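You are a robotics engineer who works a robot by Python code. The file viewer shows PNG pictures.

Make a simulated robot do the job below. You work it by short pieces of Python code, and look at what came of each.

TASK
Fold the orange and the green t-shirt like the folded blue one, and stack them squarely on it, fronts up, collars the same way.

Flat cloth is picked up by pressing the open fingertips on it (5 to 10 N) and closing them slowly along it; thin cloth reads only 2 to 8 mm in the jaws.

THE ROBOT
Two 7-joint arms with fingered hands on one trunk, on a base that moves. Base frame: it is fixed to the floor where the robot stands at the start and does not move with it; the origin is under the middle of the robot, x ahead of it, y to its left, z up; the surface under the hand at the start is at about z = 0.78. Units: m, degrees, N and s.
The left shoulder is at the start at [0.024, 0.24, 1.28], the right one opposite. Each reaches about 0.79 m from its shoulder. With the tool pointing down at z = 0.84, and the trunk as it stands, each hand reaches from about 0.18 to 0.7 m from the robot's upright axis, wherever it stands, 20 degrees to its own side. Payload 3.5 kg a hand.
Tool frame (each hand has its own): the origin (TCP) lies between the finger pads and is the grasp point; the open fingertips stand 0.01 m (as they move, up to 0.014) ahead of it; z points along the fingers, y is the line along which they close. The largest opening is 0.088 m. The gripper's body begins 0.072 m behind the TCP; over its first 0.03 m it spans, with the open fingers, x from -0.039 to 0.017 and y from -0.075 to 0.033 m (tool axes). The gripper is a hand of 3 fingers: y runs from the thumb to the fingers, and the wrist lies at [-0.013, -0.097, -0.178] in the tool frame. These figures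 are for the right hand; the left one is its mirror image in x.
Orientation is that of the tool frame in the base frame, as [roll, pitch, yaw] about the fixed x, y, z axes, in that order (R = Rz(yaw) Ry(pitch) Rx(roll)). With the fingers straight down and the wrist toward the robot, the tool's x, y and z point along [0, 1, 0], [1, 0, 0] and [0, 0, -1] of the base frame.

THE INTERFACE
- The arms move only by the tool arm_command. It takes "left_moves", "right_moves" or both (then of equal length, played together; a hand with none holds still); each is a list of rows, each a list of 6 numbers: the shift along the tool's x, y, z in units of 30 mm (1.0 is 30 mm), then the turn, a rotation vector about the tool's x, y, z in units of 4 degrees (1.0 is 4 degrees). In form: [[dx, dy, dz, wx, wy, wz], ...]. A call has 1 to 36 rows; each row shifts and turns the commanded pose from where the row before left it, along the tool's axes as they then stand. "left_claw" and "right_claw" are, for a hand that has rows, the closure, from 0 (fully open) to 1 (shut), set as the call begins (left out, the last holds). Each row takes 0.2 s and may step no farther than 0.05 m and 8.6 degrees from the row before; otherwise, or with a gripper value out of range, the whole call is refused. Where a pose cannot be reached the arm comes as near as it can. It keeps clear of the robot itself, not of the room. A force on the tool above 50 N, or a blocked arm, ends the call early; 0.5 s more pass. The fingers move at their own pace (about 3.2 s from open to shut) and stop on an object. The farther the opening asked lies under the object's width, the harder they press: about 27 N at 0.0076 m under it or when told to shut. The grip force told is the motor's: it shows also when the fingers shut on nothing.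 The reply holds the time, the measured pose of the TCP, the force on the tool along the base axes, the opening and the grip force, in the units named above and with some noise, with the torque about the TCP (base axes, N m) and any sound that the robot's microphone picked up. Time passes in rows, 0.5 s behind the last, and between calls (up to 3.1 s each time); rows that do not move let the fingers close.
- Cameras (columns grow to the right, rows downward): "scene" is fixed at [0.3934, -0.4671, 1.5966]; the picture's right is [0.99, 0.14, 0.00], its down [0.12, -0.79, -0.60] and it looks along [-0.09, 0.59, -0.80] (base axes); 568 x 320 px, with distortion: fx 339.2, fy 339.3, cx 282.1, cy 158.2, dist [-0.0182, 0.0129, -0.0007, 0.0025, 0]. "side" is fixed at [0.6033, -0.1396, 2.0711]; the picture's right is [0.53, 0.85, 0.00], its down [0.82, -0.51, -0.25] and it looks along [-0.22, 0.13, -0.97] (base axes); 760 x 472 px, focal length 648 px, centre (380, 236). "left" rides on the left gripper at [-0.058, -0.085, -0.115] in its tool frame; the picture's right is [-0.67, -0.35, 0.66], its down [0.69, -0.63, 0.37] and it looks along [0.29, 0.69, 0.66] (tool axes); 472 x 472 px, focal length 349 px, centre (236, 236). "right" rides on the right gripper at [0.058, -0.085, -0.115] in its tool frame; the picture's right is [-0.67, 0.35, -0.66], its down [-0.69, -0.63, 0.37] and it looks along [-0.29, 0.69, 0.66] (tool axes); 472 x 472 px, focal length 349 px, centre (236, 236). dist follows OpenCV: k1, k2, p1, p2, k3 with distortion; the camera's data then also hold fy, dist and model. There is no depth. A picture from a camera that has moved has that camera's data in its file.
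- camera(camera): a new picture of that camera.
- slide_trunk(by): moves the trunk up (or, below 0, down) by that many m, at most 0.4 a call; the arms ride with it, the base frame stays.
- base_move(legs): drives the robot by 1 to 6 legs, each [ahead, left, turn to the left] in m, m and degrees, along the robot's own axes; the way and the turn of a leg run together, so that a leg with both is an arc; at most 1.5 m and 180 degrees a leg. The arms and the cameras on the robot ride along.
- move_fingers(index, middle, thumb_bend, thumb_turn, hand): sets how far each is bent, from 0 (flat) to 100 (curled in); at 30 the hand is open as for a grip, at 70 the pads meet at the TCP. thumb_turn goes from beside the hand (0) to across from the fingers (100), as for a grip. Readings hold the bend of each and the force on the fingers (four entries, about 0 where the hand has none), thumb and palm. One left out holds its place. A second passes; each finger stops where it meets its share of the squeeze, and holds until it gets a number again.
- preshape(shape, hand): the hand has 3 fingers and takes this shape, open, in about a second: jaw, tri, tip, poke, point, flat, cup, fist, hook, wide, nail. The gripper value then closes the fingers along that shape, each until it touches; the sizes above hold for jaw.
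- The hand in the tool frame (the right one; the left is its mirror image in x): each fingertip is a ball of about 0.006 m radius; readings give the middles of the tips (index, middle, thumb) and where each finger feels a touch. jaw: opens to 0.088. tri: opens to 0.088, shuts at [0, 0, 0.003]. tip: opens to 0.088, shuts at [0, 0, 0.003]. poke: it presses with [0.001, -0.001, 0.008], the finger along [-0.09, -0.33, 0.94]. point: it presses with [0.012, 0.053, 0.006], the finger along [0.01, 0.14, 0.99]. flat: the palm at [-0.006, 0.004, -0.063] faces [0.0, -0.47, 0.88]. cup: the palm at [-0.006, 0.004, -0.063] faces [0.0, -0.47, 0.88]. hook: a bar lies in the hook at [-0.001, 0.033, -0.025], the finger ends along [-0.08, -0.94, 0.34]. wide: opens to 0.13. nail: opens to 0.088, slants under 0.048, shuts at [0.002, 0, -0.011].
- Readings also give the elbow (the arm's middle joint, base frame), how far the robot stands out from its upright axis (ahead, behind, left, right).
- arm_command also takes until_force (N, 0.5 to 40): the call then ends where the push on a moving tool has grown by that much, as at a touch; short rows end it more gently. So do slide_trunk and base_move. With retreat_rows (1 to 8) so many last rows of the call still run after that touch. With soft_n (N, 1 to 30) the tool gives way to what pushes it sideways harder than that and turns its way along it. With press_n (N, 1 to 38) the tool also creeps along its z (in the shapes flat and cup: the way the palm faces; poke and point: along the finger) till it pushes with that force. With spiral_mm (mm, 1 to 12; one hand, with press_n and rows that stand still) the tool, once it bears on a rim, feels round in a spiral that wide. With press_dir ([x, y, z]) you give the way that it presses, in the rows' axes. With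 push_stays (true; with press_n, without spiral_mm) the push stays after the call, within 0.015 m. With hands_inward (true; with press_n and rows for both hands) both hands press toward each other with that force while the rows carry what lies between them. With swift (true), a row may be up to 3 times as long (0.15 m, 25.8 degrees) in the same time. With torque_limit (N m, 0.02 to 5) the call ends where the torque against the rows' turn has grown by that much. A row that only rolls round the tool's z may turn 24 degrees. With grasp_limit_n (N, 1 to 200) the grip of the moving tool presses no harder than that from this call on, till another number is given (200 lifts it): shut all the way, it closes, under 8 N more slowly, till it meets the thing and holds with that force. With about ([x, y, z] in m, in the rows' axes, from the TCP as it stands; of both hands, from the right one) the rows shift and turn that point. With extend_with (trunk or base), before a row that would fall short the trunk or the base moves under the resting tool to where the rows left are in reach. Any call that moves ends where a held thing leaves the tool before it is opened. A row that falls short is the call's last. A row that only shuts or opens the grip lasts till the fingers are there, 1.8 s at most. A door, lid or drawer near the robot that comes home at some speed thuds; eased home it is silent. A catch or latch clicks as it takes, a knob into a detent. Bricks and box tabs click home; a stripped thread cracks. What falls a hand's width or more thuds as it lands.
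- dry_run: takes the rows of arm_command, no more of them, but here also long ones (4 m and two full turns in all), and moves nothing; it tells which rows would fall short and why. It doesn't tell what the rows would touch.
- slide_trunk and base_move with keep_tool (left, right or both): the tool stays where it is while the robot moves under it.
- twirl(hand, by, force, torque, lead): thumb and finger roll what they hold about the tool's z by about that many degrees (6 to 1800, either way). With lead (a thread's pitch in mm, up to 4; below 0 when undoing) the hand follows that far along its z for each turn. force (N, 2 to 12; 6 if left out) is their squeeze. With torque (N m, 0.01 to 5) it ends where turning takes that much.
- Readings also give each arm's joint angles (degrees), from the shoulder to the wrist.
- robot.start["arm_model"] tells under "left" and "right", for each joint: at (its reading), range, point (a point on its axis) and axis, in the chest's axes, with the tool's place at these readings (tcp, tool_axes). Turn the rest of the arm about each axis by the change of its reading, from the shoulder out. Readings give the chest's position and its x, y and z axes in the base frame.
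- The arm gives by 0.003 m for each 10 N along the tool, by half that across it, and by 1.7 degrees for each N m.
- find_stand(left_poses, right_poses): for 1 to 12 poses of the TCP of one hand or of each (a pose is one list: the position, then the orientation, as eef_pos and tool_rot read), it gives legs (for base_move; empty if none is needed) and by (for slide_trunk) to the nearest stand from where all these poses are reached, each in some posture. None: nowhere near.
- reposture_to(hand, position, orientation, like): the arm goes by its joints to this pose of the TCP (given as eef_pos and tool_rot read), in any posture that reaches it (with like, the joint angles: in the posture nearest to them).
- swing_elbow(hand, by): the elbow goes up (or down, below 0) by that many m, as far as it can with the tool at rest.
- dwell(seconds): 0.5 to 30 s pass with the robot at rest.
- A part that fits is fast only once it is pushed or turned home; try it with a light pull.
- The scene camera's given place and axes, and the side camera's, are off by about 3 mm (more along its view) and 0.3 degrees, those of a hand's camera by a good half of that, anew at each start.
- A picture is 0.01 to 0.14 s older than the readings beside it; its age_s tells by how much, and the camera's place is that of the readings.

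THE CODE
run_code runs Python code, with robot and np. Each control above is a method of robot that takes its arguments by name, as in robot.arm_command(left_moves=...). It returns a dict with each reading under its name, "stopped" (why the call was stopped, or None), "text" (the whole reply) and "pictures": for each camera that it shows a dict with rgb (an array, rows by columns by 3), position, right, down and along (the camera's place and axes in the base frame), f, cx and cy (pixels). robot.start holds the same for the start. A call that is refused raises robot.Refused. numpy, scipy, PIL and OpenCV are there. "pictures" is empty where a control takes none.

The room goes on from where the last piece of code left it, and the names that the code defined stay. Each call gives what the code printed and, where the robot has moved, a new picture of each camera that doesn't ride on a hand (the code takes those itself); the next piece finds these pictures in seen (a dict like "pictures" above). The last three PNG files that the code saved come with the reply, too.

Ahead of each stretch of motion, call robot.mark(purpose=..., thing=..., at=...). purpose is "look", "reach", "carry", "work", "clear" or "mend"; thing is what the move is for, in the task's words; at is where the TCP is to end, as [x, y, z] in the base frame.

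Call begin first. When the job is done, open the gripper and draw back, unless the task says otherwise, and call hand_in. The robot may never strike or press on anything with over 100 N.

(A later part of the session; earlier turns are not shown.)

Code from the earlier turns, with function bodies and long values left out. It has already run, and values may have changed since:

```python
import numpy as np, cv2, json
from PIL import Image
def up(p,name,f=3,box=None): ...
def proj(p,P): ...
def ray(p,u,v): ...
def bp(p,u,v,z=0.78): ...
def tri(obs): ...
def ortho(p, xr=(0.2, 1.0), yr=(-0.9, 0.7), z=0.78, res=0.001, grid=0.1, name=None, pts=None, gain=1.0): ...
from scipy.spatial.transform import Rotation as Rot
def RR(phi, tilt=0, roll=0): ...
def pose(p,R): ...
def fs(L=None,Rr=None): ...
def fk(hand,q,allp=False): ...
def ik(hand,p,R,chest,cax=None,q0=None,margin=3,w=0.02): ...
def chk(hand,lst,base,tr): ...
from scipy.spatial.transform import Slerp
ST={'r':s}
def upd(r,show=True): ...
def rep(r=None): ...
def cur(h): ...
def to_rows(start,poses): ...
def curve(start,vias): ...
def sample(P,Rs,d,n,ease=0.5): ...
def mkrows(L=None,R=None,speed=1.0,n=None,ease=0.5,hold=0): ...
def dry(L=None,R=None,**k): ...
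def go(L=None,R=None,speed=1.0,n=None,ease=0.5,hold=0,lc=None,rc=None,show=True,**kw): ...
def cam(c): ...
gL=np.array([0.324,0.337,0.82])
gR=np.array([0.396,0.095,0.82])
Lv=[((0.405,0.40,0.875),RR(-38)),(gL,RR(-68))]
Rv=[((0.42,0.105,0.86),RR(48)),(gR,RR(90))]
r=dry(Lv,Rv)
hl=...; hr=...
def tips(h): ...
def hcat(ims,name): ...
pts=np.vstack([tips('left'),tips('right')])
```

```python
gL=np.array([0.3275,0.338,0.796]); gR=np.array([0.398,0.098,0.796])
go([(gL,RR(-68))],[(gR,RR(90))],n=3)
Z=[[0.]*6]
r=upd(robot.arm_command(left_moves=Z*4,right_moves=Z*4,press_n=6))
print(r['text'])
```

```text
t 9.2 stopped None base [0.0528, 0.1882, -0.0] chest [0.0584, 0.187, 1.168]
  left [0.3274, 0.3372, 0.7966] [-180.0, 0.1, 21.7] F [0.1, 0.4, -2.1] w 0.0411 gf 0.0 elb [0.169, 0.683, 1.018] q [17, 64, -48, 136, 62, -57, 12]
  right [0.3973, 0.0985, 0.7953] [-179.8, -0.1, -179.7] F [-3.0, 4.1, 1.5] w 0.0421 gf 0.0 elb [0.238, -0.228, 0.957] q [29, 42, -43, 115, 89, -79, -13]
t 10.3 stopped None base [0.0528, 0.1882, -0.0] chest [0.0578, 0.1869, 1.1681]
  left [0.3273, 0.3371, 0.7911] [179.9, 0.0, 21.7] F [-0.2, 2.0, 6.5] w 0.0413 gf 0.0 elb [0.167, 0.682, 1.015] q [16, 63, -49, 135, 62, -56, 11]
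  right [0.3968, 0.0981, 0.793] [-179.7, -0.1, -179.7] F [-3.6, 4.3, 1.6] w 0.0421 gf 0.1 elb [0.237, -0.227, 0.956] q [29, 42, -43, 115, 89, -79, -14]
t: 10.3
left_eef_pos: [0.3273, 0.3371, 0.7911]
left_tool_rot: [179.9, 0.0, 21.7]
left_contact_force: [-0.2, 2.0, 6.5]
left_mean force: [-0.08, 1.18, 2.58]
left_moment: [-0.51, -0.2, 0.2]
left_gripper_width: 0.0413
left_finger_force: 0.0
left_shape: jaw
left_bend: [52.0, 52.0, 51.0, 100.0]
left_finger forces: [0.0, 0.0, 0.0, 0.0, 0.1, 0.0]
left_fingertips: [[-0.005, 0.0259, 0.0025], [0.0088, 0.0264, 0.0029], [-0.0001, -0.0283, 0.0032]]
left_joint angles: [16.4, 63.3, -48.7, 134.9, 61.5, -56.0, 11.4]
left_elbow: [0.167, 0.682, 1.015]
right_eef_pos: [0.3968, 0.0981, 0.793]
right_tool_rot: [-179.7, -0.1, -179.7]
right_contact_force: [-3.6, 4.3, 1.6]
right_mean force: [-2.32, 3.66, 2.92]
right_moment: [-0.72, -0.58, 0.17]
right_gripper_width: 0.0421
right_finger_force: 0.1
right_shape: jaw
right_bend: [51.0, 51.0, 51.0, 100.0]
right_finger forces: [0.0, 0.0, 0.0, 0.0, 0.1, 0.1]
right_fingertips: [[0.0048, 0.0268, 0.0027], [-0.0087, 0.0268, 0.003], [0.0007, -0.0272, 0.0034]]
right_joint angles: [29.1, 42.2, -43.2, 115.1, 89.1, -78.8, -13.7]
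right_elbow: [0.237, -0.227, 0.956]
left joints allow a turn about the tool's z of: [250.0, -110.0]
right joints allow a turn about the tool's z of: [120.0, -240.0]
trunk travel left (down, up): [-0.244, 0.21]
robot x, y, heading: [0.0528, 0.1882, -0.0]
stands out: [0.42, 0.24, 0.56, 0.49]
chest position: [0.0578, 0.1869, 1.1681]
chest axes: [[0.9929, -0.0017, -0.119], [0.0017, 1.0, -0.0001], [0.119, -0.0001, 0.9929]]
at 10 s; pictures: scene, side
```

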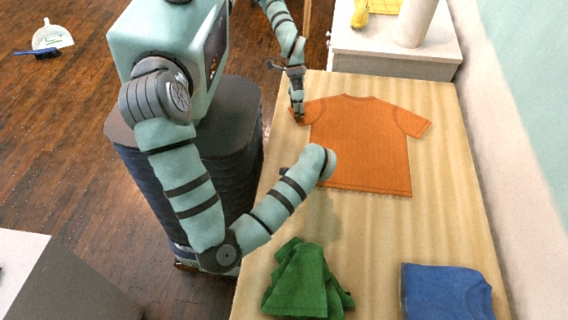

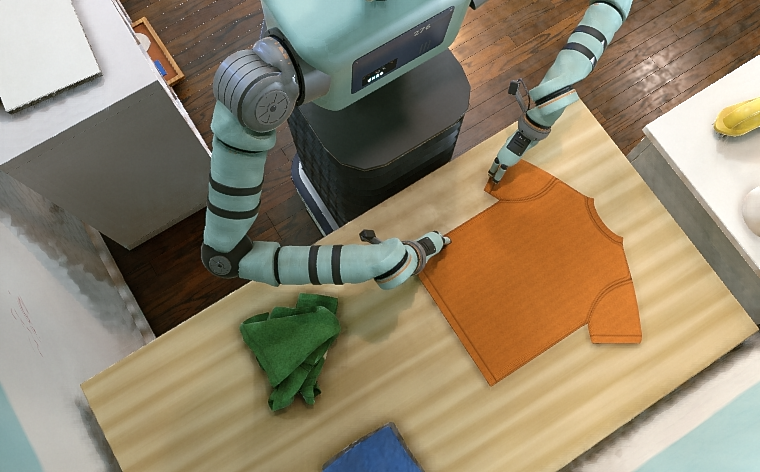

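```python
r=upd(robot.arm_command(left_moves=Z*3,right_moves=[[0,0,0.07,0,0,0]]+Z*2,press_n=8))
print(r['left_finger forces'],r['right_finger forces'],r['left_fingertips'],r['right_fingertips'])
```

```text
t 11.2 stopped None base [0.0528, 0.1882, -0.0] chest [0.0572, 0.1872, 1.1682]
  left [0.3271, 0.337, 0.791] [179.6, 0.0, 21.7] F [0.2, 2.0, 7.9] w 0.0408 gf 0.0 elb [0.166, 0.682, 1.015] q [16, 63, -49, 135, 61, -56, 11]
  right [0.3972, 0.0985, 0.7914] [-179.8, 0.0, -179.7] F [-2.6, 2.9, 6.1] w 0.0421 gf 0.0 elb [0.236, -0.227, 0.956] q [29, 42, -43, 115, 89, -79, -14]
[0.0, 0.1, 0.0, 0.0, 0.1, 0.0] [0.1, 0.1, 0.0, 0.0, 0.0, 0.0] [[-0.005, 0.0259, 0.0025], [0.0089, 0.0276, 0.0022], [0.0001, -0.027, 0.002]] [[0.0048, 0.0268, 0.0027], [-0.0083, 0.0257, 0.0031], [-0.0004, -0.0277, 0.0032]]
at 11 s; pictures: scene, side
```

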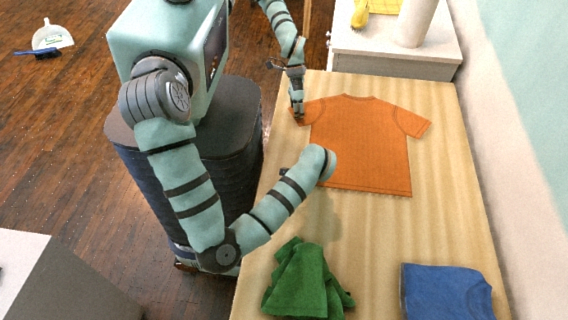

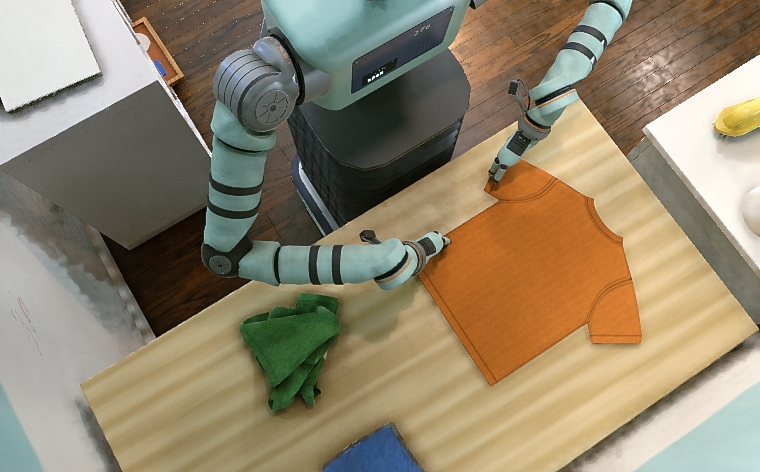

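```python
robot.mark(purpose='work',thing='orange t-shirt',at=[0.398,0.115,0.791])
r=upd(robot.arm_command(left_moves=Z*10,right_moves=[[0,0.018/7/0.03,0,0,0,0]]*7+Z*3,left_claw=1,right_claw=1,press_n=7))
print(r['left_finger forces'],r['right_finger forces'],r['left_fingertips'],r['right_fingertips'])
def hands(name='hands.png'):
    global hl,hr
    hl,hr=cam('left'),cam('right')
    Image.fromarray(np.hstack([hl['rgb'],hr['rgb']])).resize((1652,826),Image.LANCZOS).save(name)
hands()
```

```text
t 13.7 stopped None base [0.0527, 0.1882, -0.0] chest [0.0575, 0.1867, 1.168]
  left [0.327, 0.3367, 0.7924] [-180.0, 0.0, 21.7] F [-0.2, 1.0, 6.9] w 0.0 gf 26.9 elb [0.168, 0.682, 1.016] q [17, 63, -49, 135, 62, -56, 12]
  right [0.3971, 0.1157, 0.7921] [-179.7, 0.1, -179.7] F [-3.7, 3.2, 4.2] w 0.0 gf 27.4 elb [0.245, -0.215, 0.951] q [31, 40, -45, 114, 87, -79, -12]
[0.0, 0.0, 0.0, 0.1, 0.1, 0.1] [0.0, 0.1, 0.0, 0.0, 0.1, 0.0] [[-0.0064, 0.0038, 0.0045], [0.0095, 0.0046, 0.0043], [-0.0005, -0.007, 0.0043]] [[0.0048, 0.0022, 0.0033], [-0.0087, 0.0019, 0.0046], [0.0003, -0.0089, 0.0028]]
at 14 s; pictures: scene, side, hands.png
```

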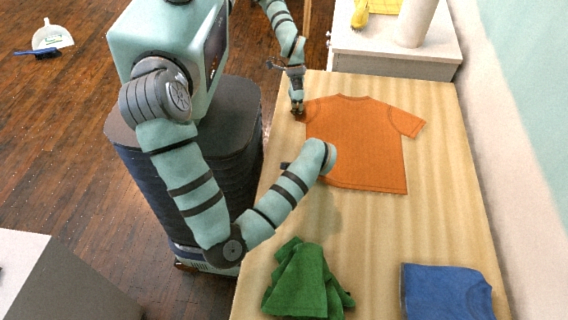

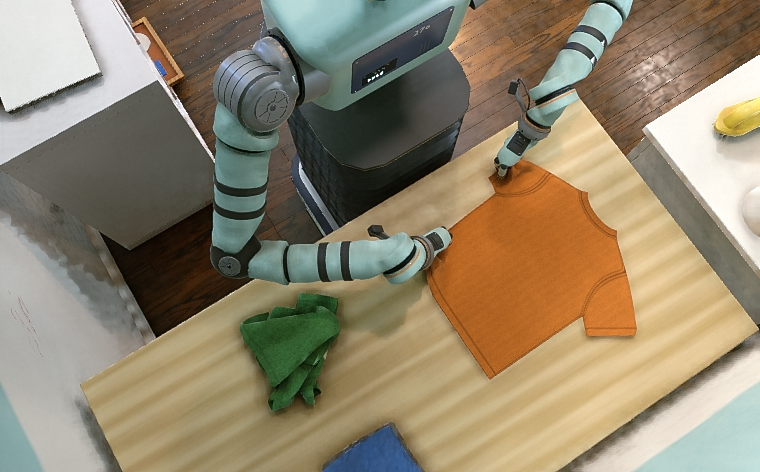

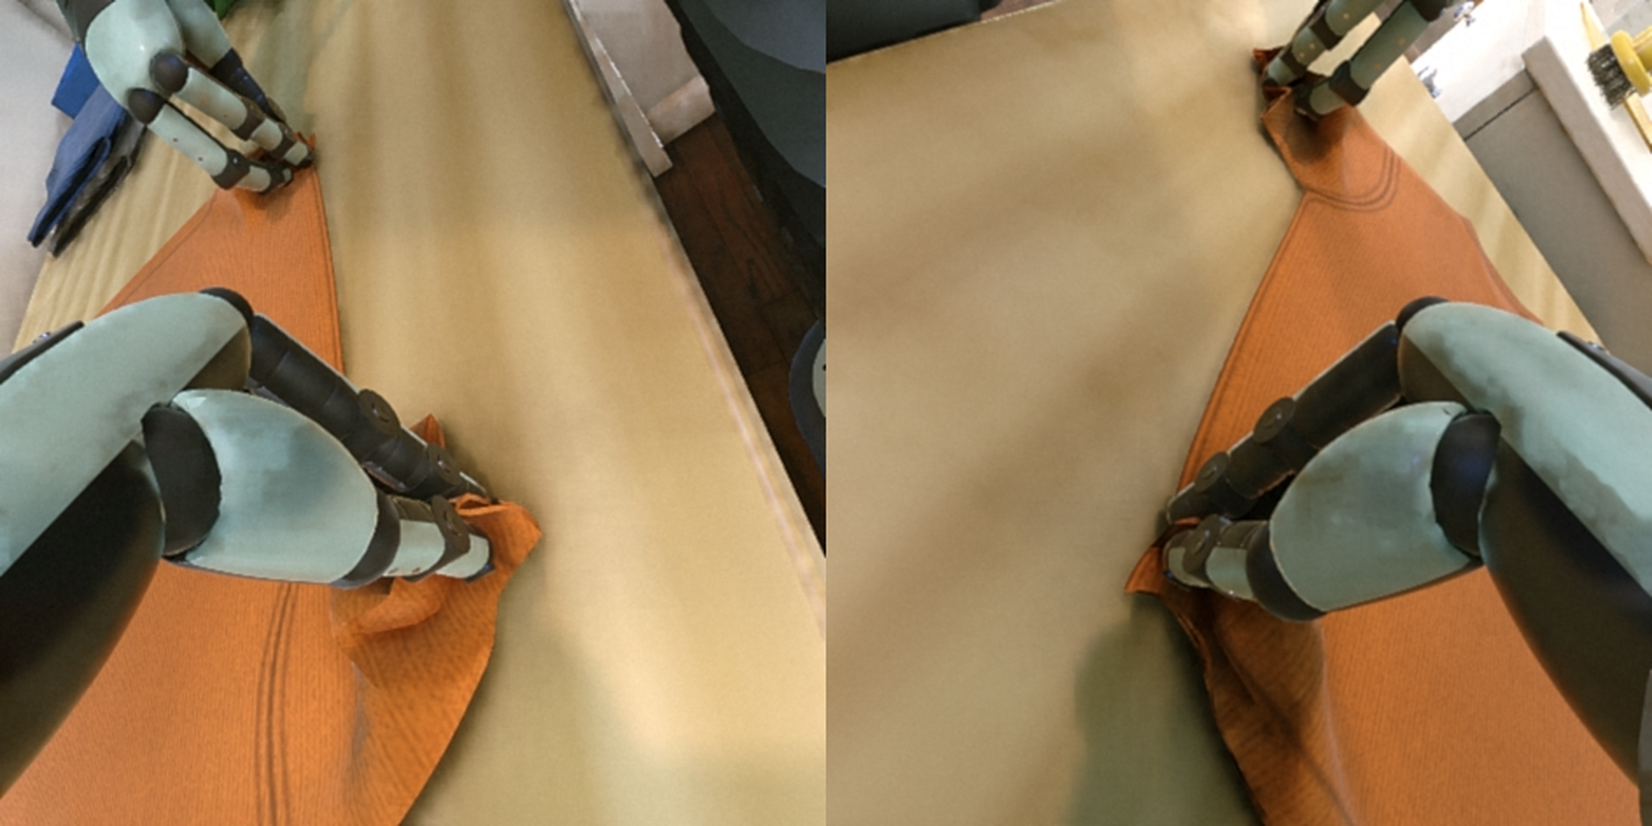

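```python
def top(xr=(0.25,0.85),yr=(-0.05,0.55),z=0.784,res=0.0007,grid=0.05,pts=None,name='top.png',pics=None):
    pics=pics or [cam('side'),cam('scene')]
    hcat([ortho(p,xr,yr,z,res,grid,pts=pts) for p in pics],name)
top(pts=[cur('left')[0],cur('right')[0]])
```

```text
at 14 s; pictures: top.png
```

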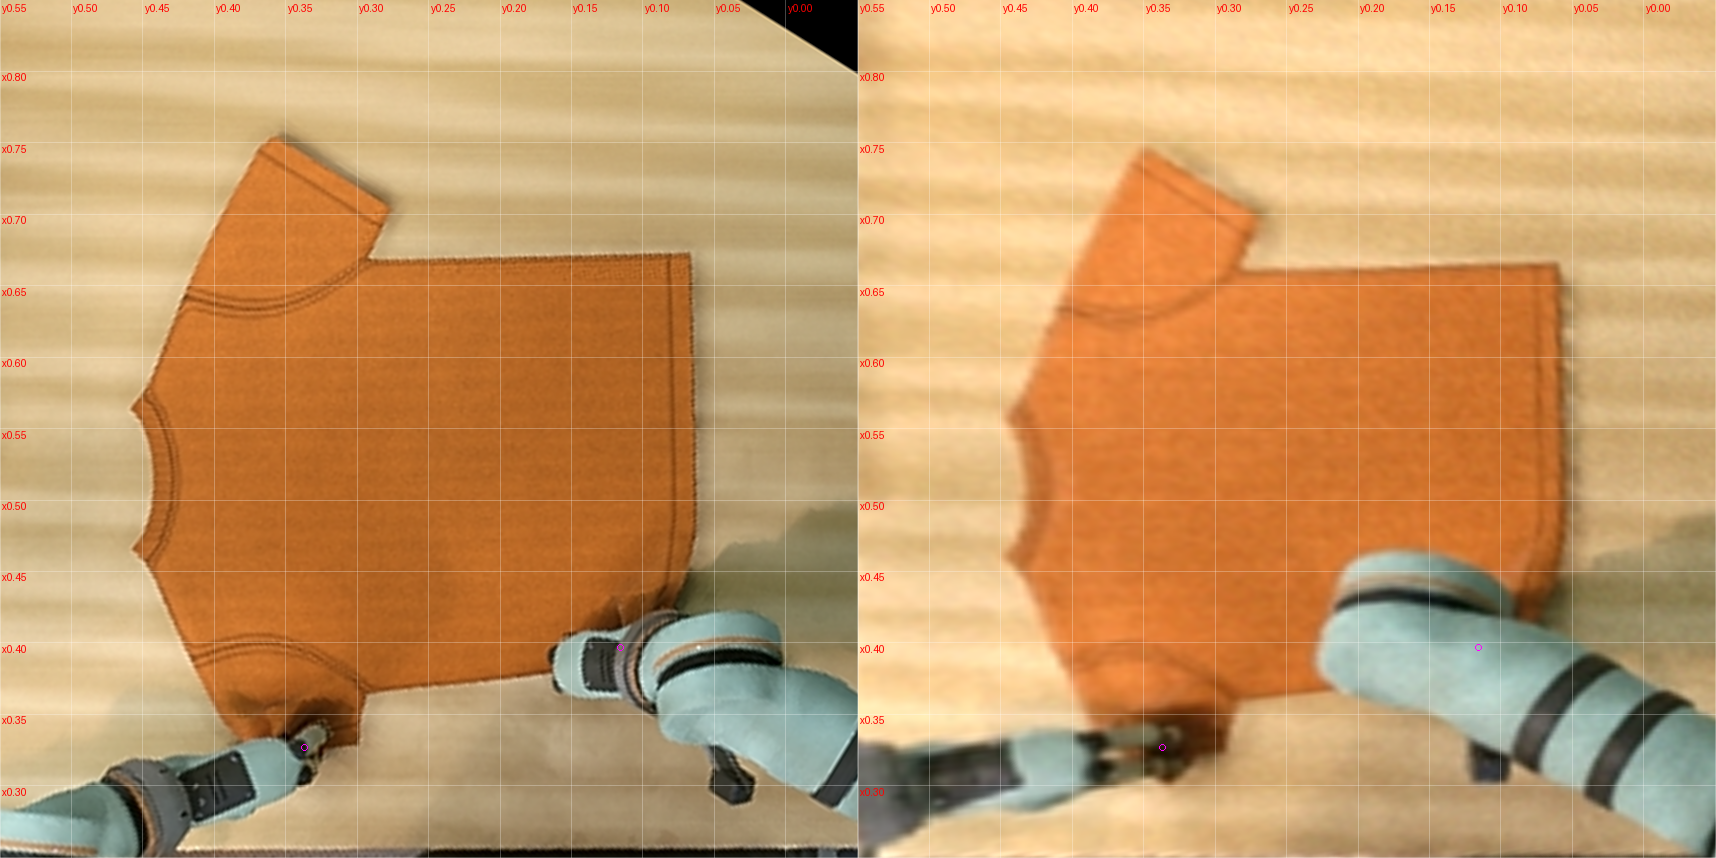

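```python
def arc(p0,p1,h,R0,R1,n=6,h0=0.0):
    p0=np.array(p0,float);p1=np.array(p1,float); sl=Slerp([0,1],Rot.concatenate([R0,R1])); out=[]
    for i in range(1,n+1):
        a=np.pi*i/n; u=0.75*(1-np.cos(a))/2+0.25*i/n
        p=p0+(p1-p0)*u; p[2]+=h*np.sin(a); out.append((p,sl(i/n)))
    return out
pl,Rl=cur('left'); pr,Rr=cur('right')
Lv=arc(pl,(0.545,0.337,0.806),0.075,Rl,RR(-98,0,-20)); Rv=arc(pr,(0.484,0.114,0.805),0.03,Rr,RR(90,0,40))
r=dry(Lv,Rv,speed=0.55)
if 'short' not in r['text']:
    robot.mark(purpose='work',thing='orange t-shirt',at=[0.545,0.337,0.806])
    go(Lv,Rv,speed=0.55); hands(); top(pts=[cur('left')[0],cur('right')[0]])
```

```text
DRY every row is in reach
left fingertips at the last pose, as now bent (base frame): [[0.537, 0.335, 0.802], [0.552, 0.333, 0.797], [0.544, 0.345, 0.8]]
right fingertips at the last pose, as now bent (base frame): [[0.478, 0.116, 0.804], [0.489, 0.116, 0.795], [0.482, 0.106, 0.801]]
t 17.5 stopped None base [0.0528, 0.1882, -0.0] chest [0.0601, 0.187, 1.1681]
  left [0.5456, 0.3378, 0.8034] [179.9, 19.8, -7.9] F [-0.9, 2.6, 0.8] w 0.0 gf 27.1 elb [0.368, 0.525, 1.042] q [62, 35, -56, 53, 139, -101, -40]
  right [0.4844, 0.1142, 0.8035] [179.7, -39.9, -179.9] F [-3.8, 5.6, 1.3] w 0.0 gf 27.4 elb [0.359, -0.113, 1.006] q [57, 25, -51, 54, 142, -108, -15]
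at 17 s; pictures: scene, side, hands.png, top.png
```

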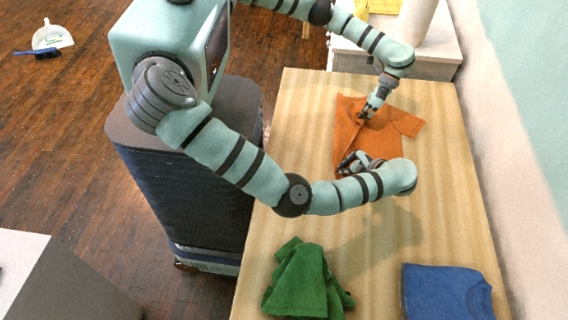

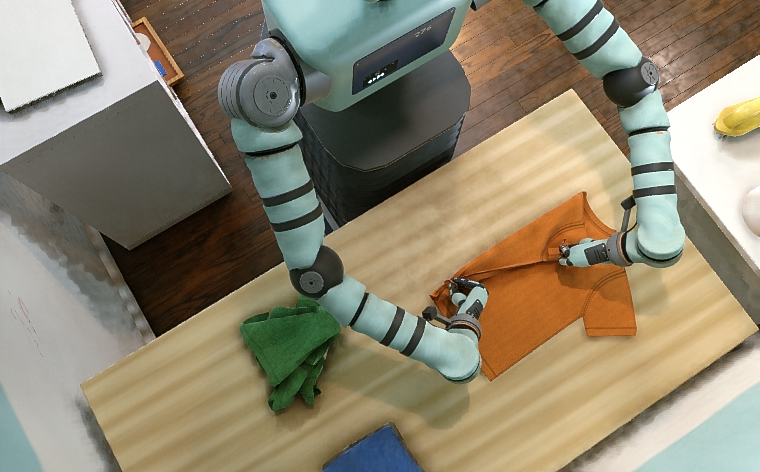

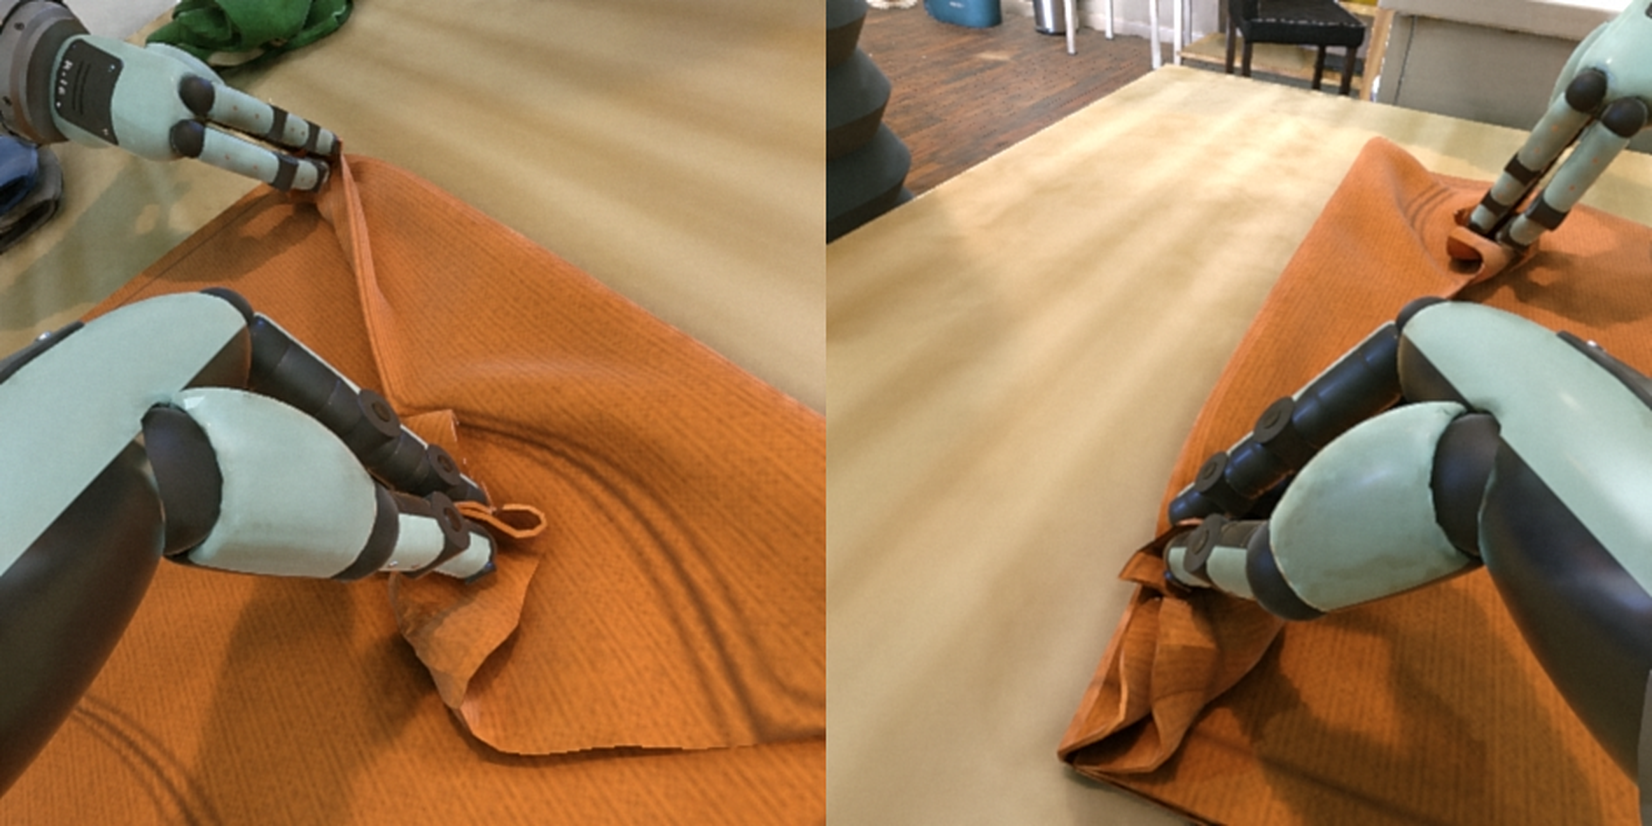

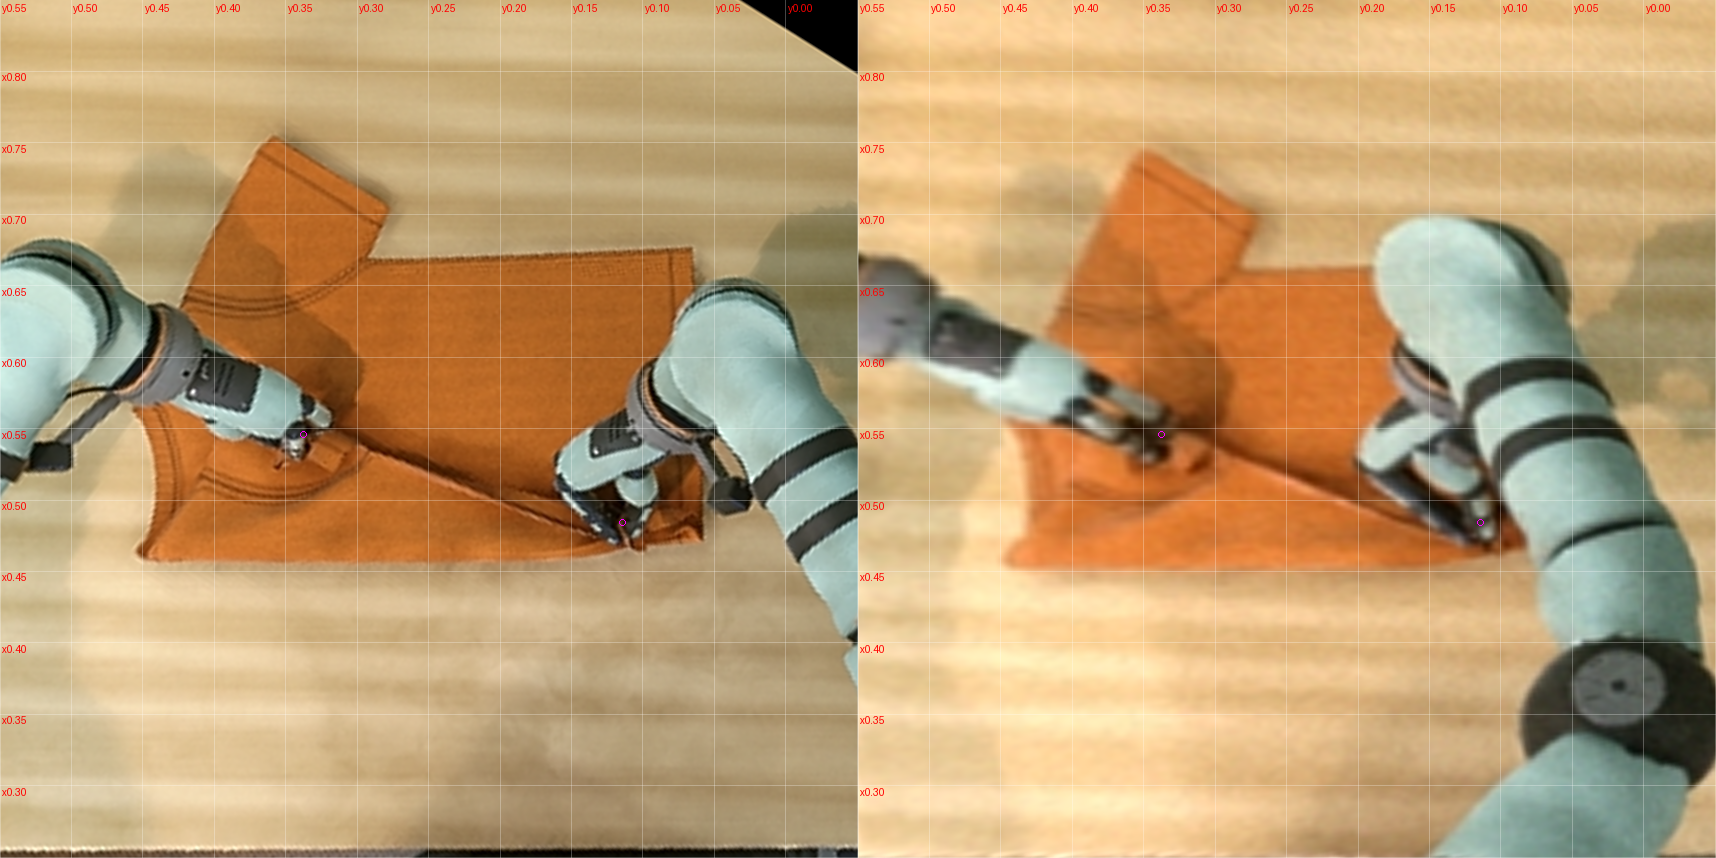

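```python
Lv=[((0.51,0.337,0.852),RR(-92,0,-40))]; Rv=[((0.455,0.112,0.826),RR(88,0,68))]
r=dry(Lv,Rv,speed=0.6)
if 'short' not in r['text']:
    robot.mark(purpose='mend',thing='orange t-shirt',at=[0.51,0.337,0.852])
    go(Lv,Rv,speed=0.6); hands(); top(pts=[cur('left')[0],cur('right')[0]])
```

```text
DRY every row is in reach
left fingertips at the last pose, as now bent (base frame): [[0.502, 0.333, 0.853], [0.515, 0.335, 0.844], [0.506, 0.344, 0.85]]
right fingertips at the last pose, as now bent (base frame): [[0.45, 0.113, 0.829], [0.456, 0.113, 0.816], [0.452, 0.104, 0.824]]
t 20.0 stopped None base [0.0528, 0.1882, -0.0] chest [0.0609, 0.1872, 1.1673]
  left [0.51, 0.3372, 0.8524] [179.7, 40.1, -2.5] F [-0.2, 1.7, -1.3] w 0.0 gf 27.2 elb [0.37, 0.525, 1.045] q [62, 35, -53, 52, 156, -120, -13]
  right [0.4564, 0.1124, 0.8244] [180.0, -68.1, 178.1] F [-1.7, 3.6, 2.0] w 0.0 gf 27.0 elb [0.364, -0.048, 1.002] q [60, 12, -36, 26, 162, -145, 13]
at 20 s; pictures: scene, side, hands.png, top.png
```

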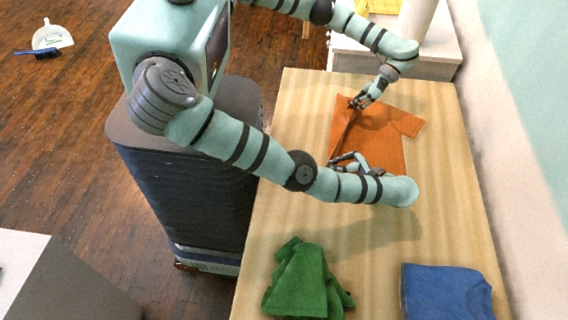

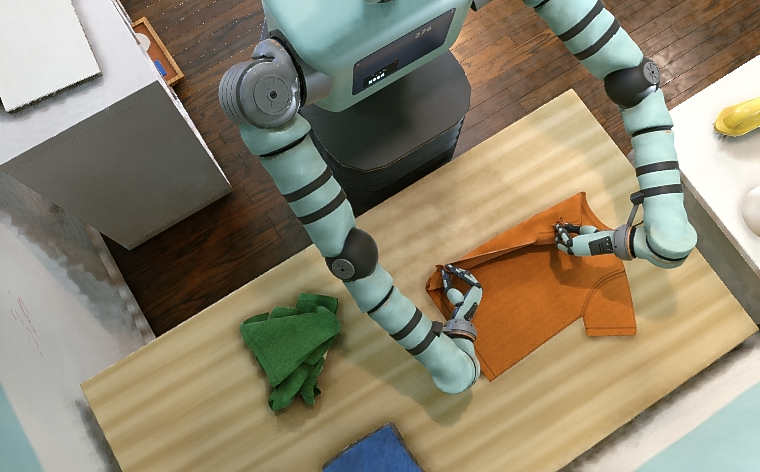

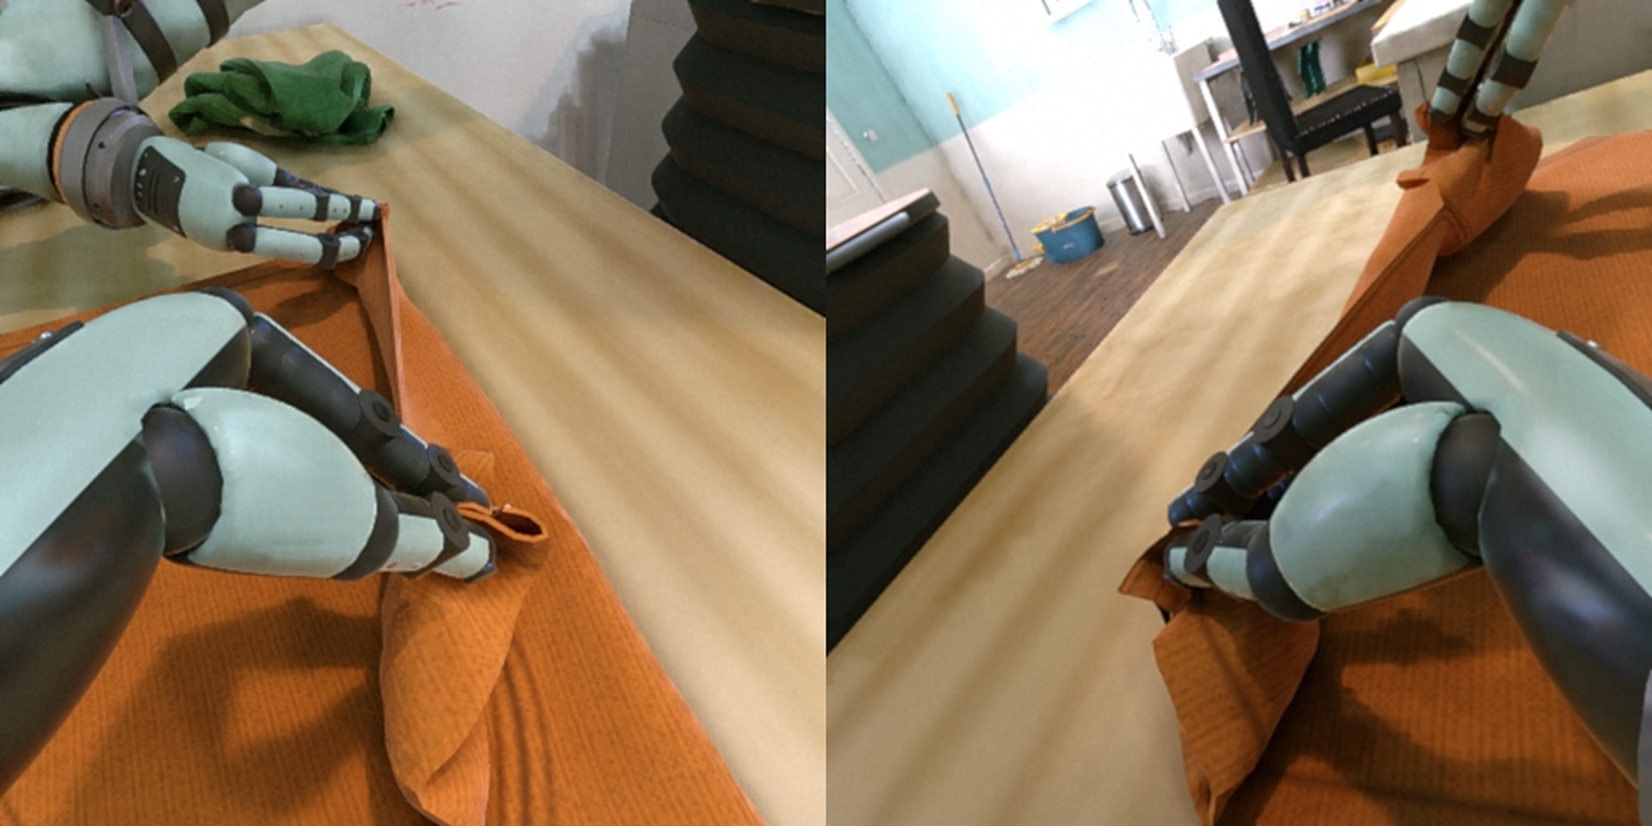

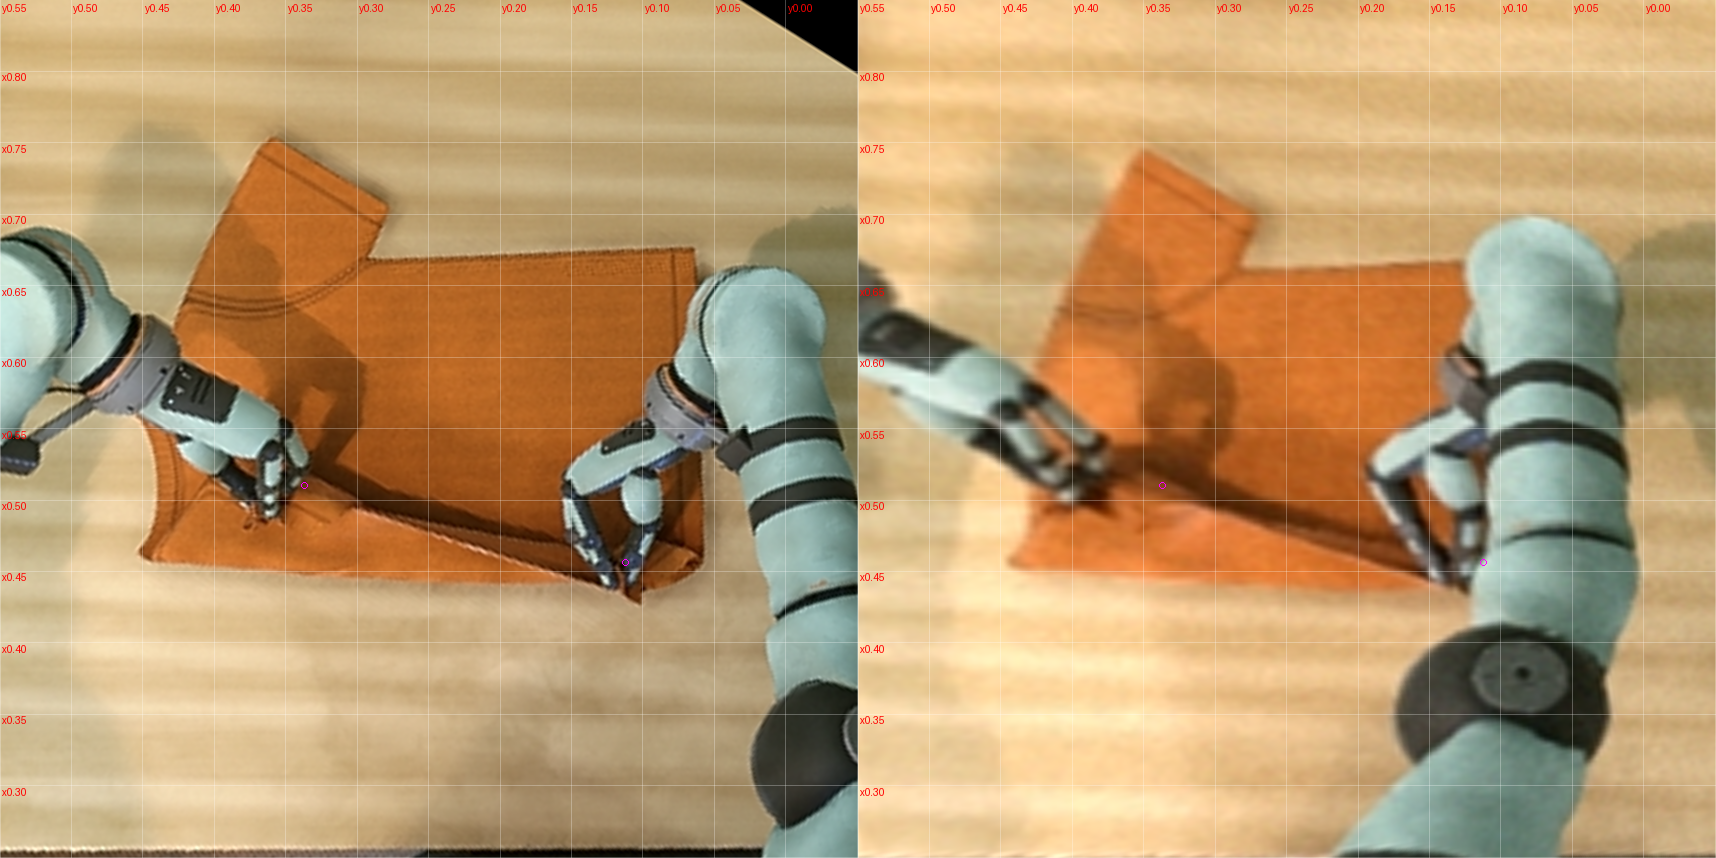

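```python
Lv=[((0.458,0.347,0.878),RR(-88,0,-48))]
r=dry(Lv,None,speed=0.5)
if 'short' not in r['text']:
    robot.mark(purpose='mend',thing='orange t-shirt',at=[0.458,0.347,0.878])
    go(Lv,None,speed=0.5); hands(); top(pts=[cur('left')[0],cur('right')[0]])
```

```text
DRY every row is in reach
left fingertips at the last pose, as now bent (base frame): [[0.451, 0.342, 0.88], [0.462, 0.345, 0.869], [0.454, 0.353, 0.876]]
t 21.3 stopped None base [0.0528, 0.1882, -0.0] chest [0.0606, 0.1873, 1.1674]
  left [0.4569, 0.3468, 0.8783] [-179.7, 48.0, 2.4] F [-1.3, 1.2, 0.6] w 0.0 gf 26.9 elb [0.34, 0.58, 1.042] q [56, 45, -53, 72, 160, -114, -2]
  right [0.4568, 0.1122, 0.8242] [180.0, -68.1, 178.1] F [-5.2, 5.2, 1.3] w 0.0 gf 26.5 elb [0.365, -0.046, 1.003] q [60, 12, -36, 24, 162, -146, 13]
at 21 s; pictures: scene, side, hands.png, top.png
```

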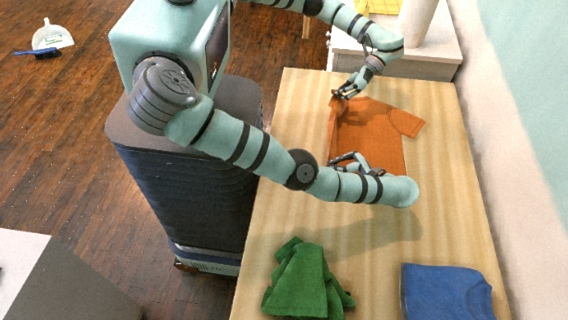

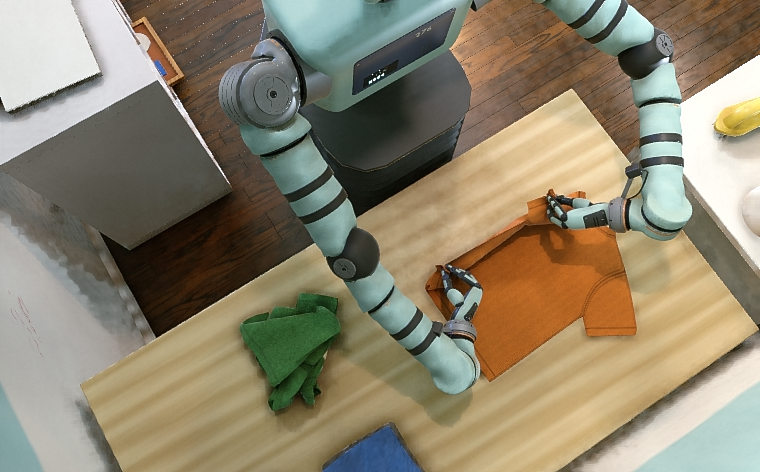

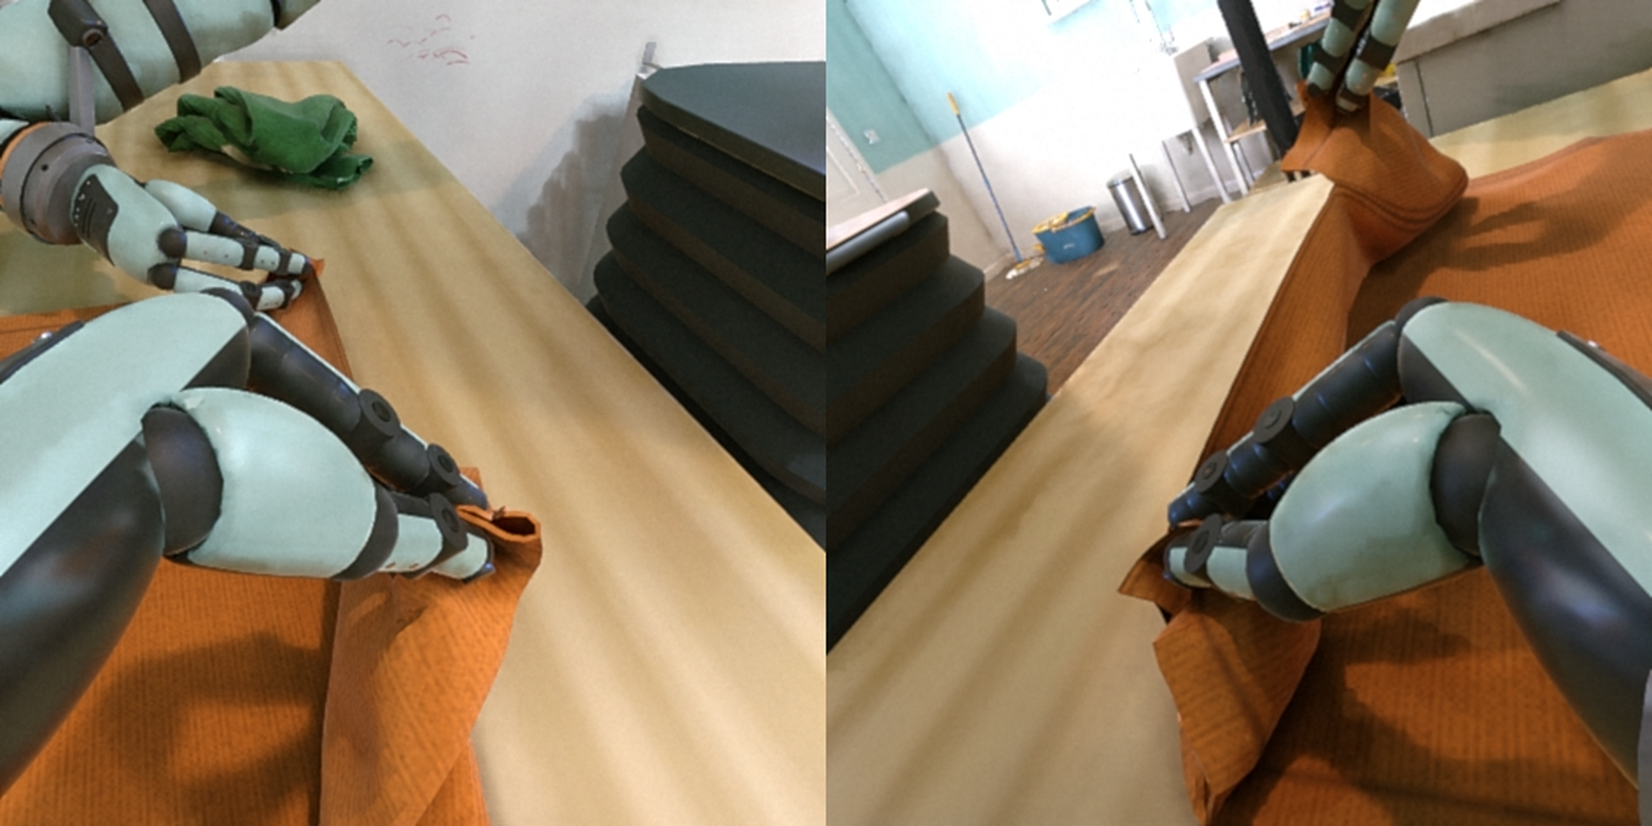

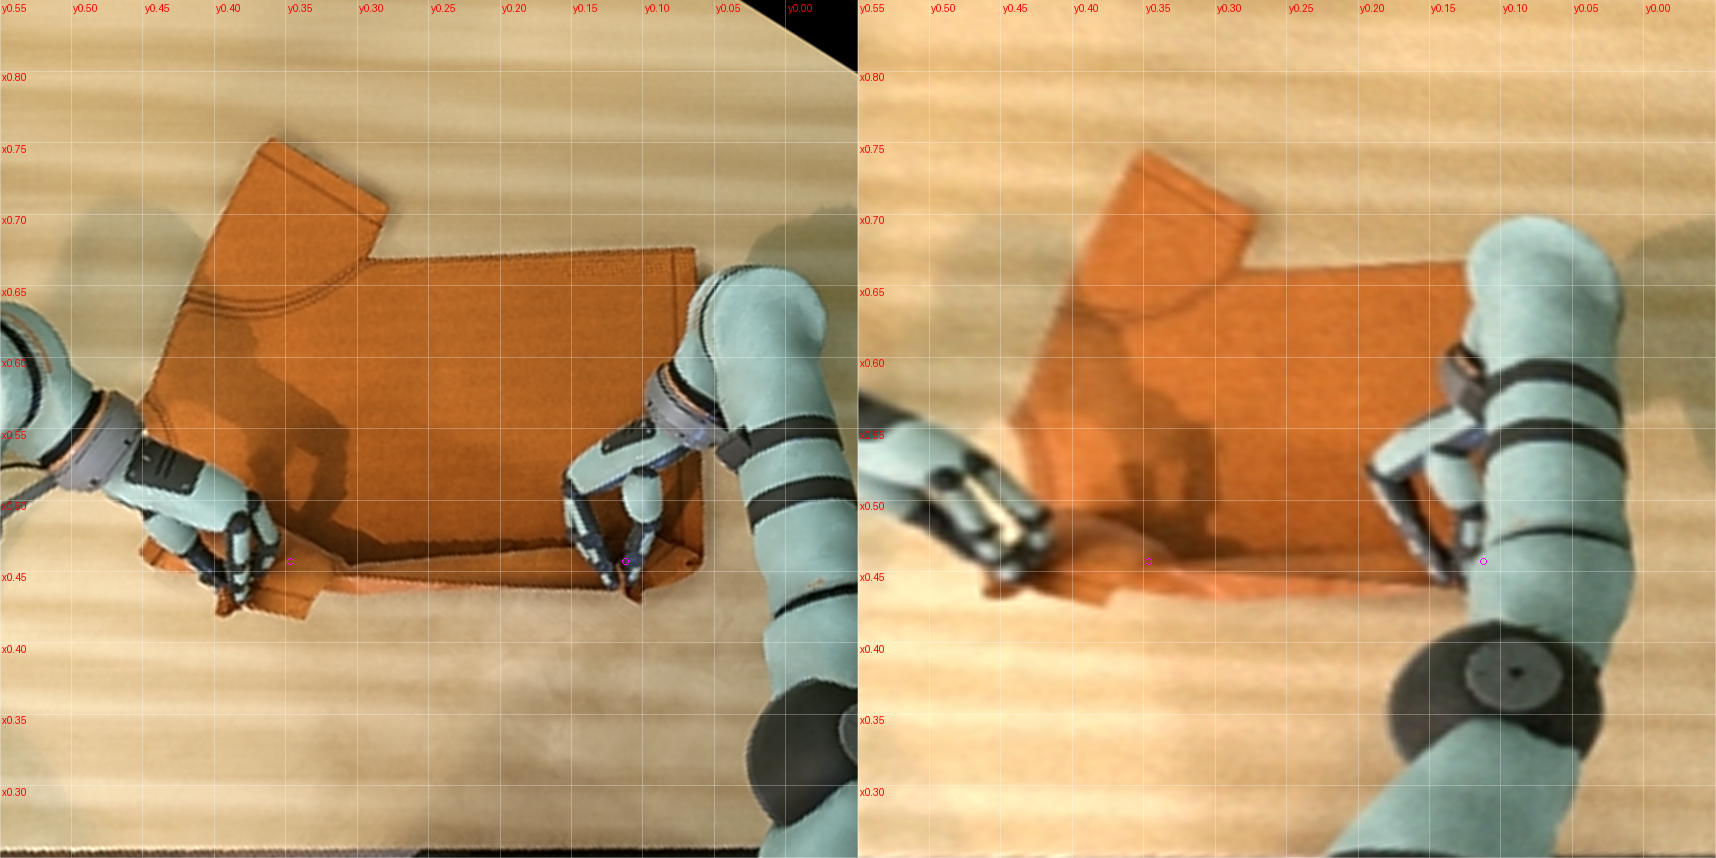

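```python
Lv=[((0.425,0.34,0.893),RR(-86,0,-42)),((0.40,0.337,0.888),RR(-85,0,-38)),((0.45,0.338,0.878),RR(-90,0,-45)),((0.497,0.338,0.846),RR(-92,0,-42))]
r=dry(Lv,None,speed=0.45)
if 'short' not in r['text']:
    robot.mark(purpose='mend',thing='orange t-shirt',at=[0.497,0.338,0.846])
    go(Lv,None,speed=0.45); hands(); top(pts=[cur('left')[0],cur('right')[0]])
```

```text
DRY every row is in reach
left fingertips at the last pose, as now bent (base frame): [[0.49, 0.335, 0.847], [0.503, 0.336, 0.837], [0.495, 0.345, 0.843]]
t 23.9 stopped None base [0.0528, 0.1882, -0.0] chest [0.061, 0.1871, 1.1673]
  left [0.4974, 0.3374, 0.8456] [179.9, 42.5, -1.8] F [0.2, 2.0, 0.8] w 0.0 gf 27.6 elb [0.365, 0.53, 1.039] q [61, 35, -54, 54, 156, -119, -12]
  right [0.457, 0.1122, 0.8246] [180.0, -68.1, 178.1] F [-2.8, 3.4, 0.7] w 0.0 gf 27.2 elb [0.365, -0.047, 1.003] q [60, 12, -36, 25, 162, -146, 13]
at 24 s; pictures: scene, side, hands.png, top.png
```

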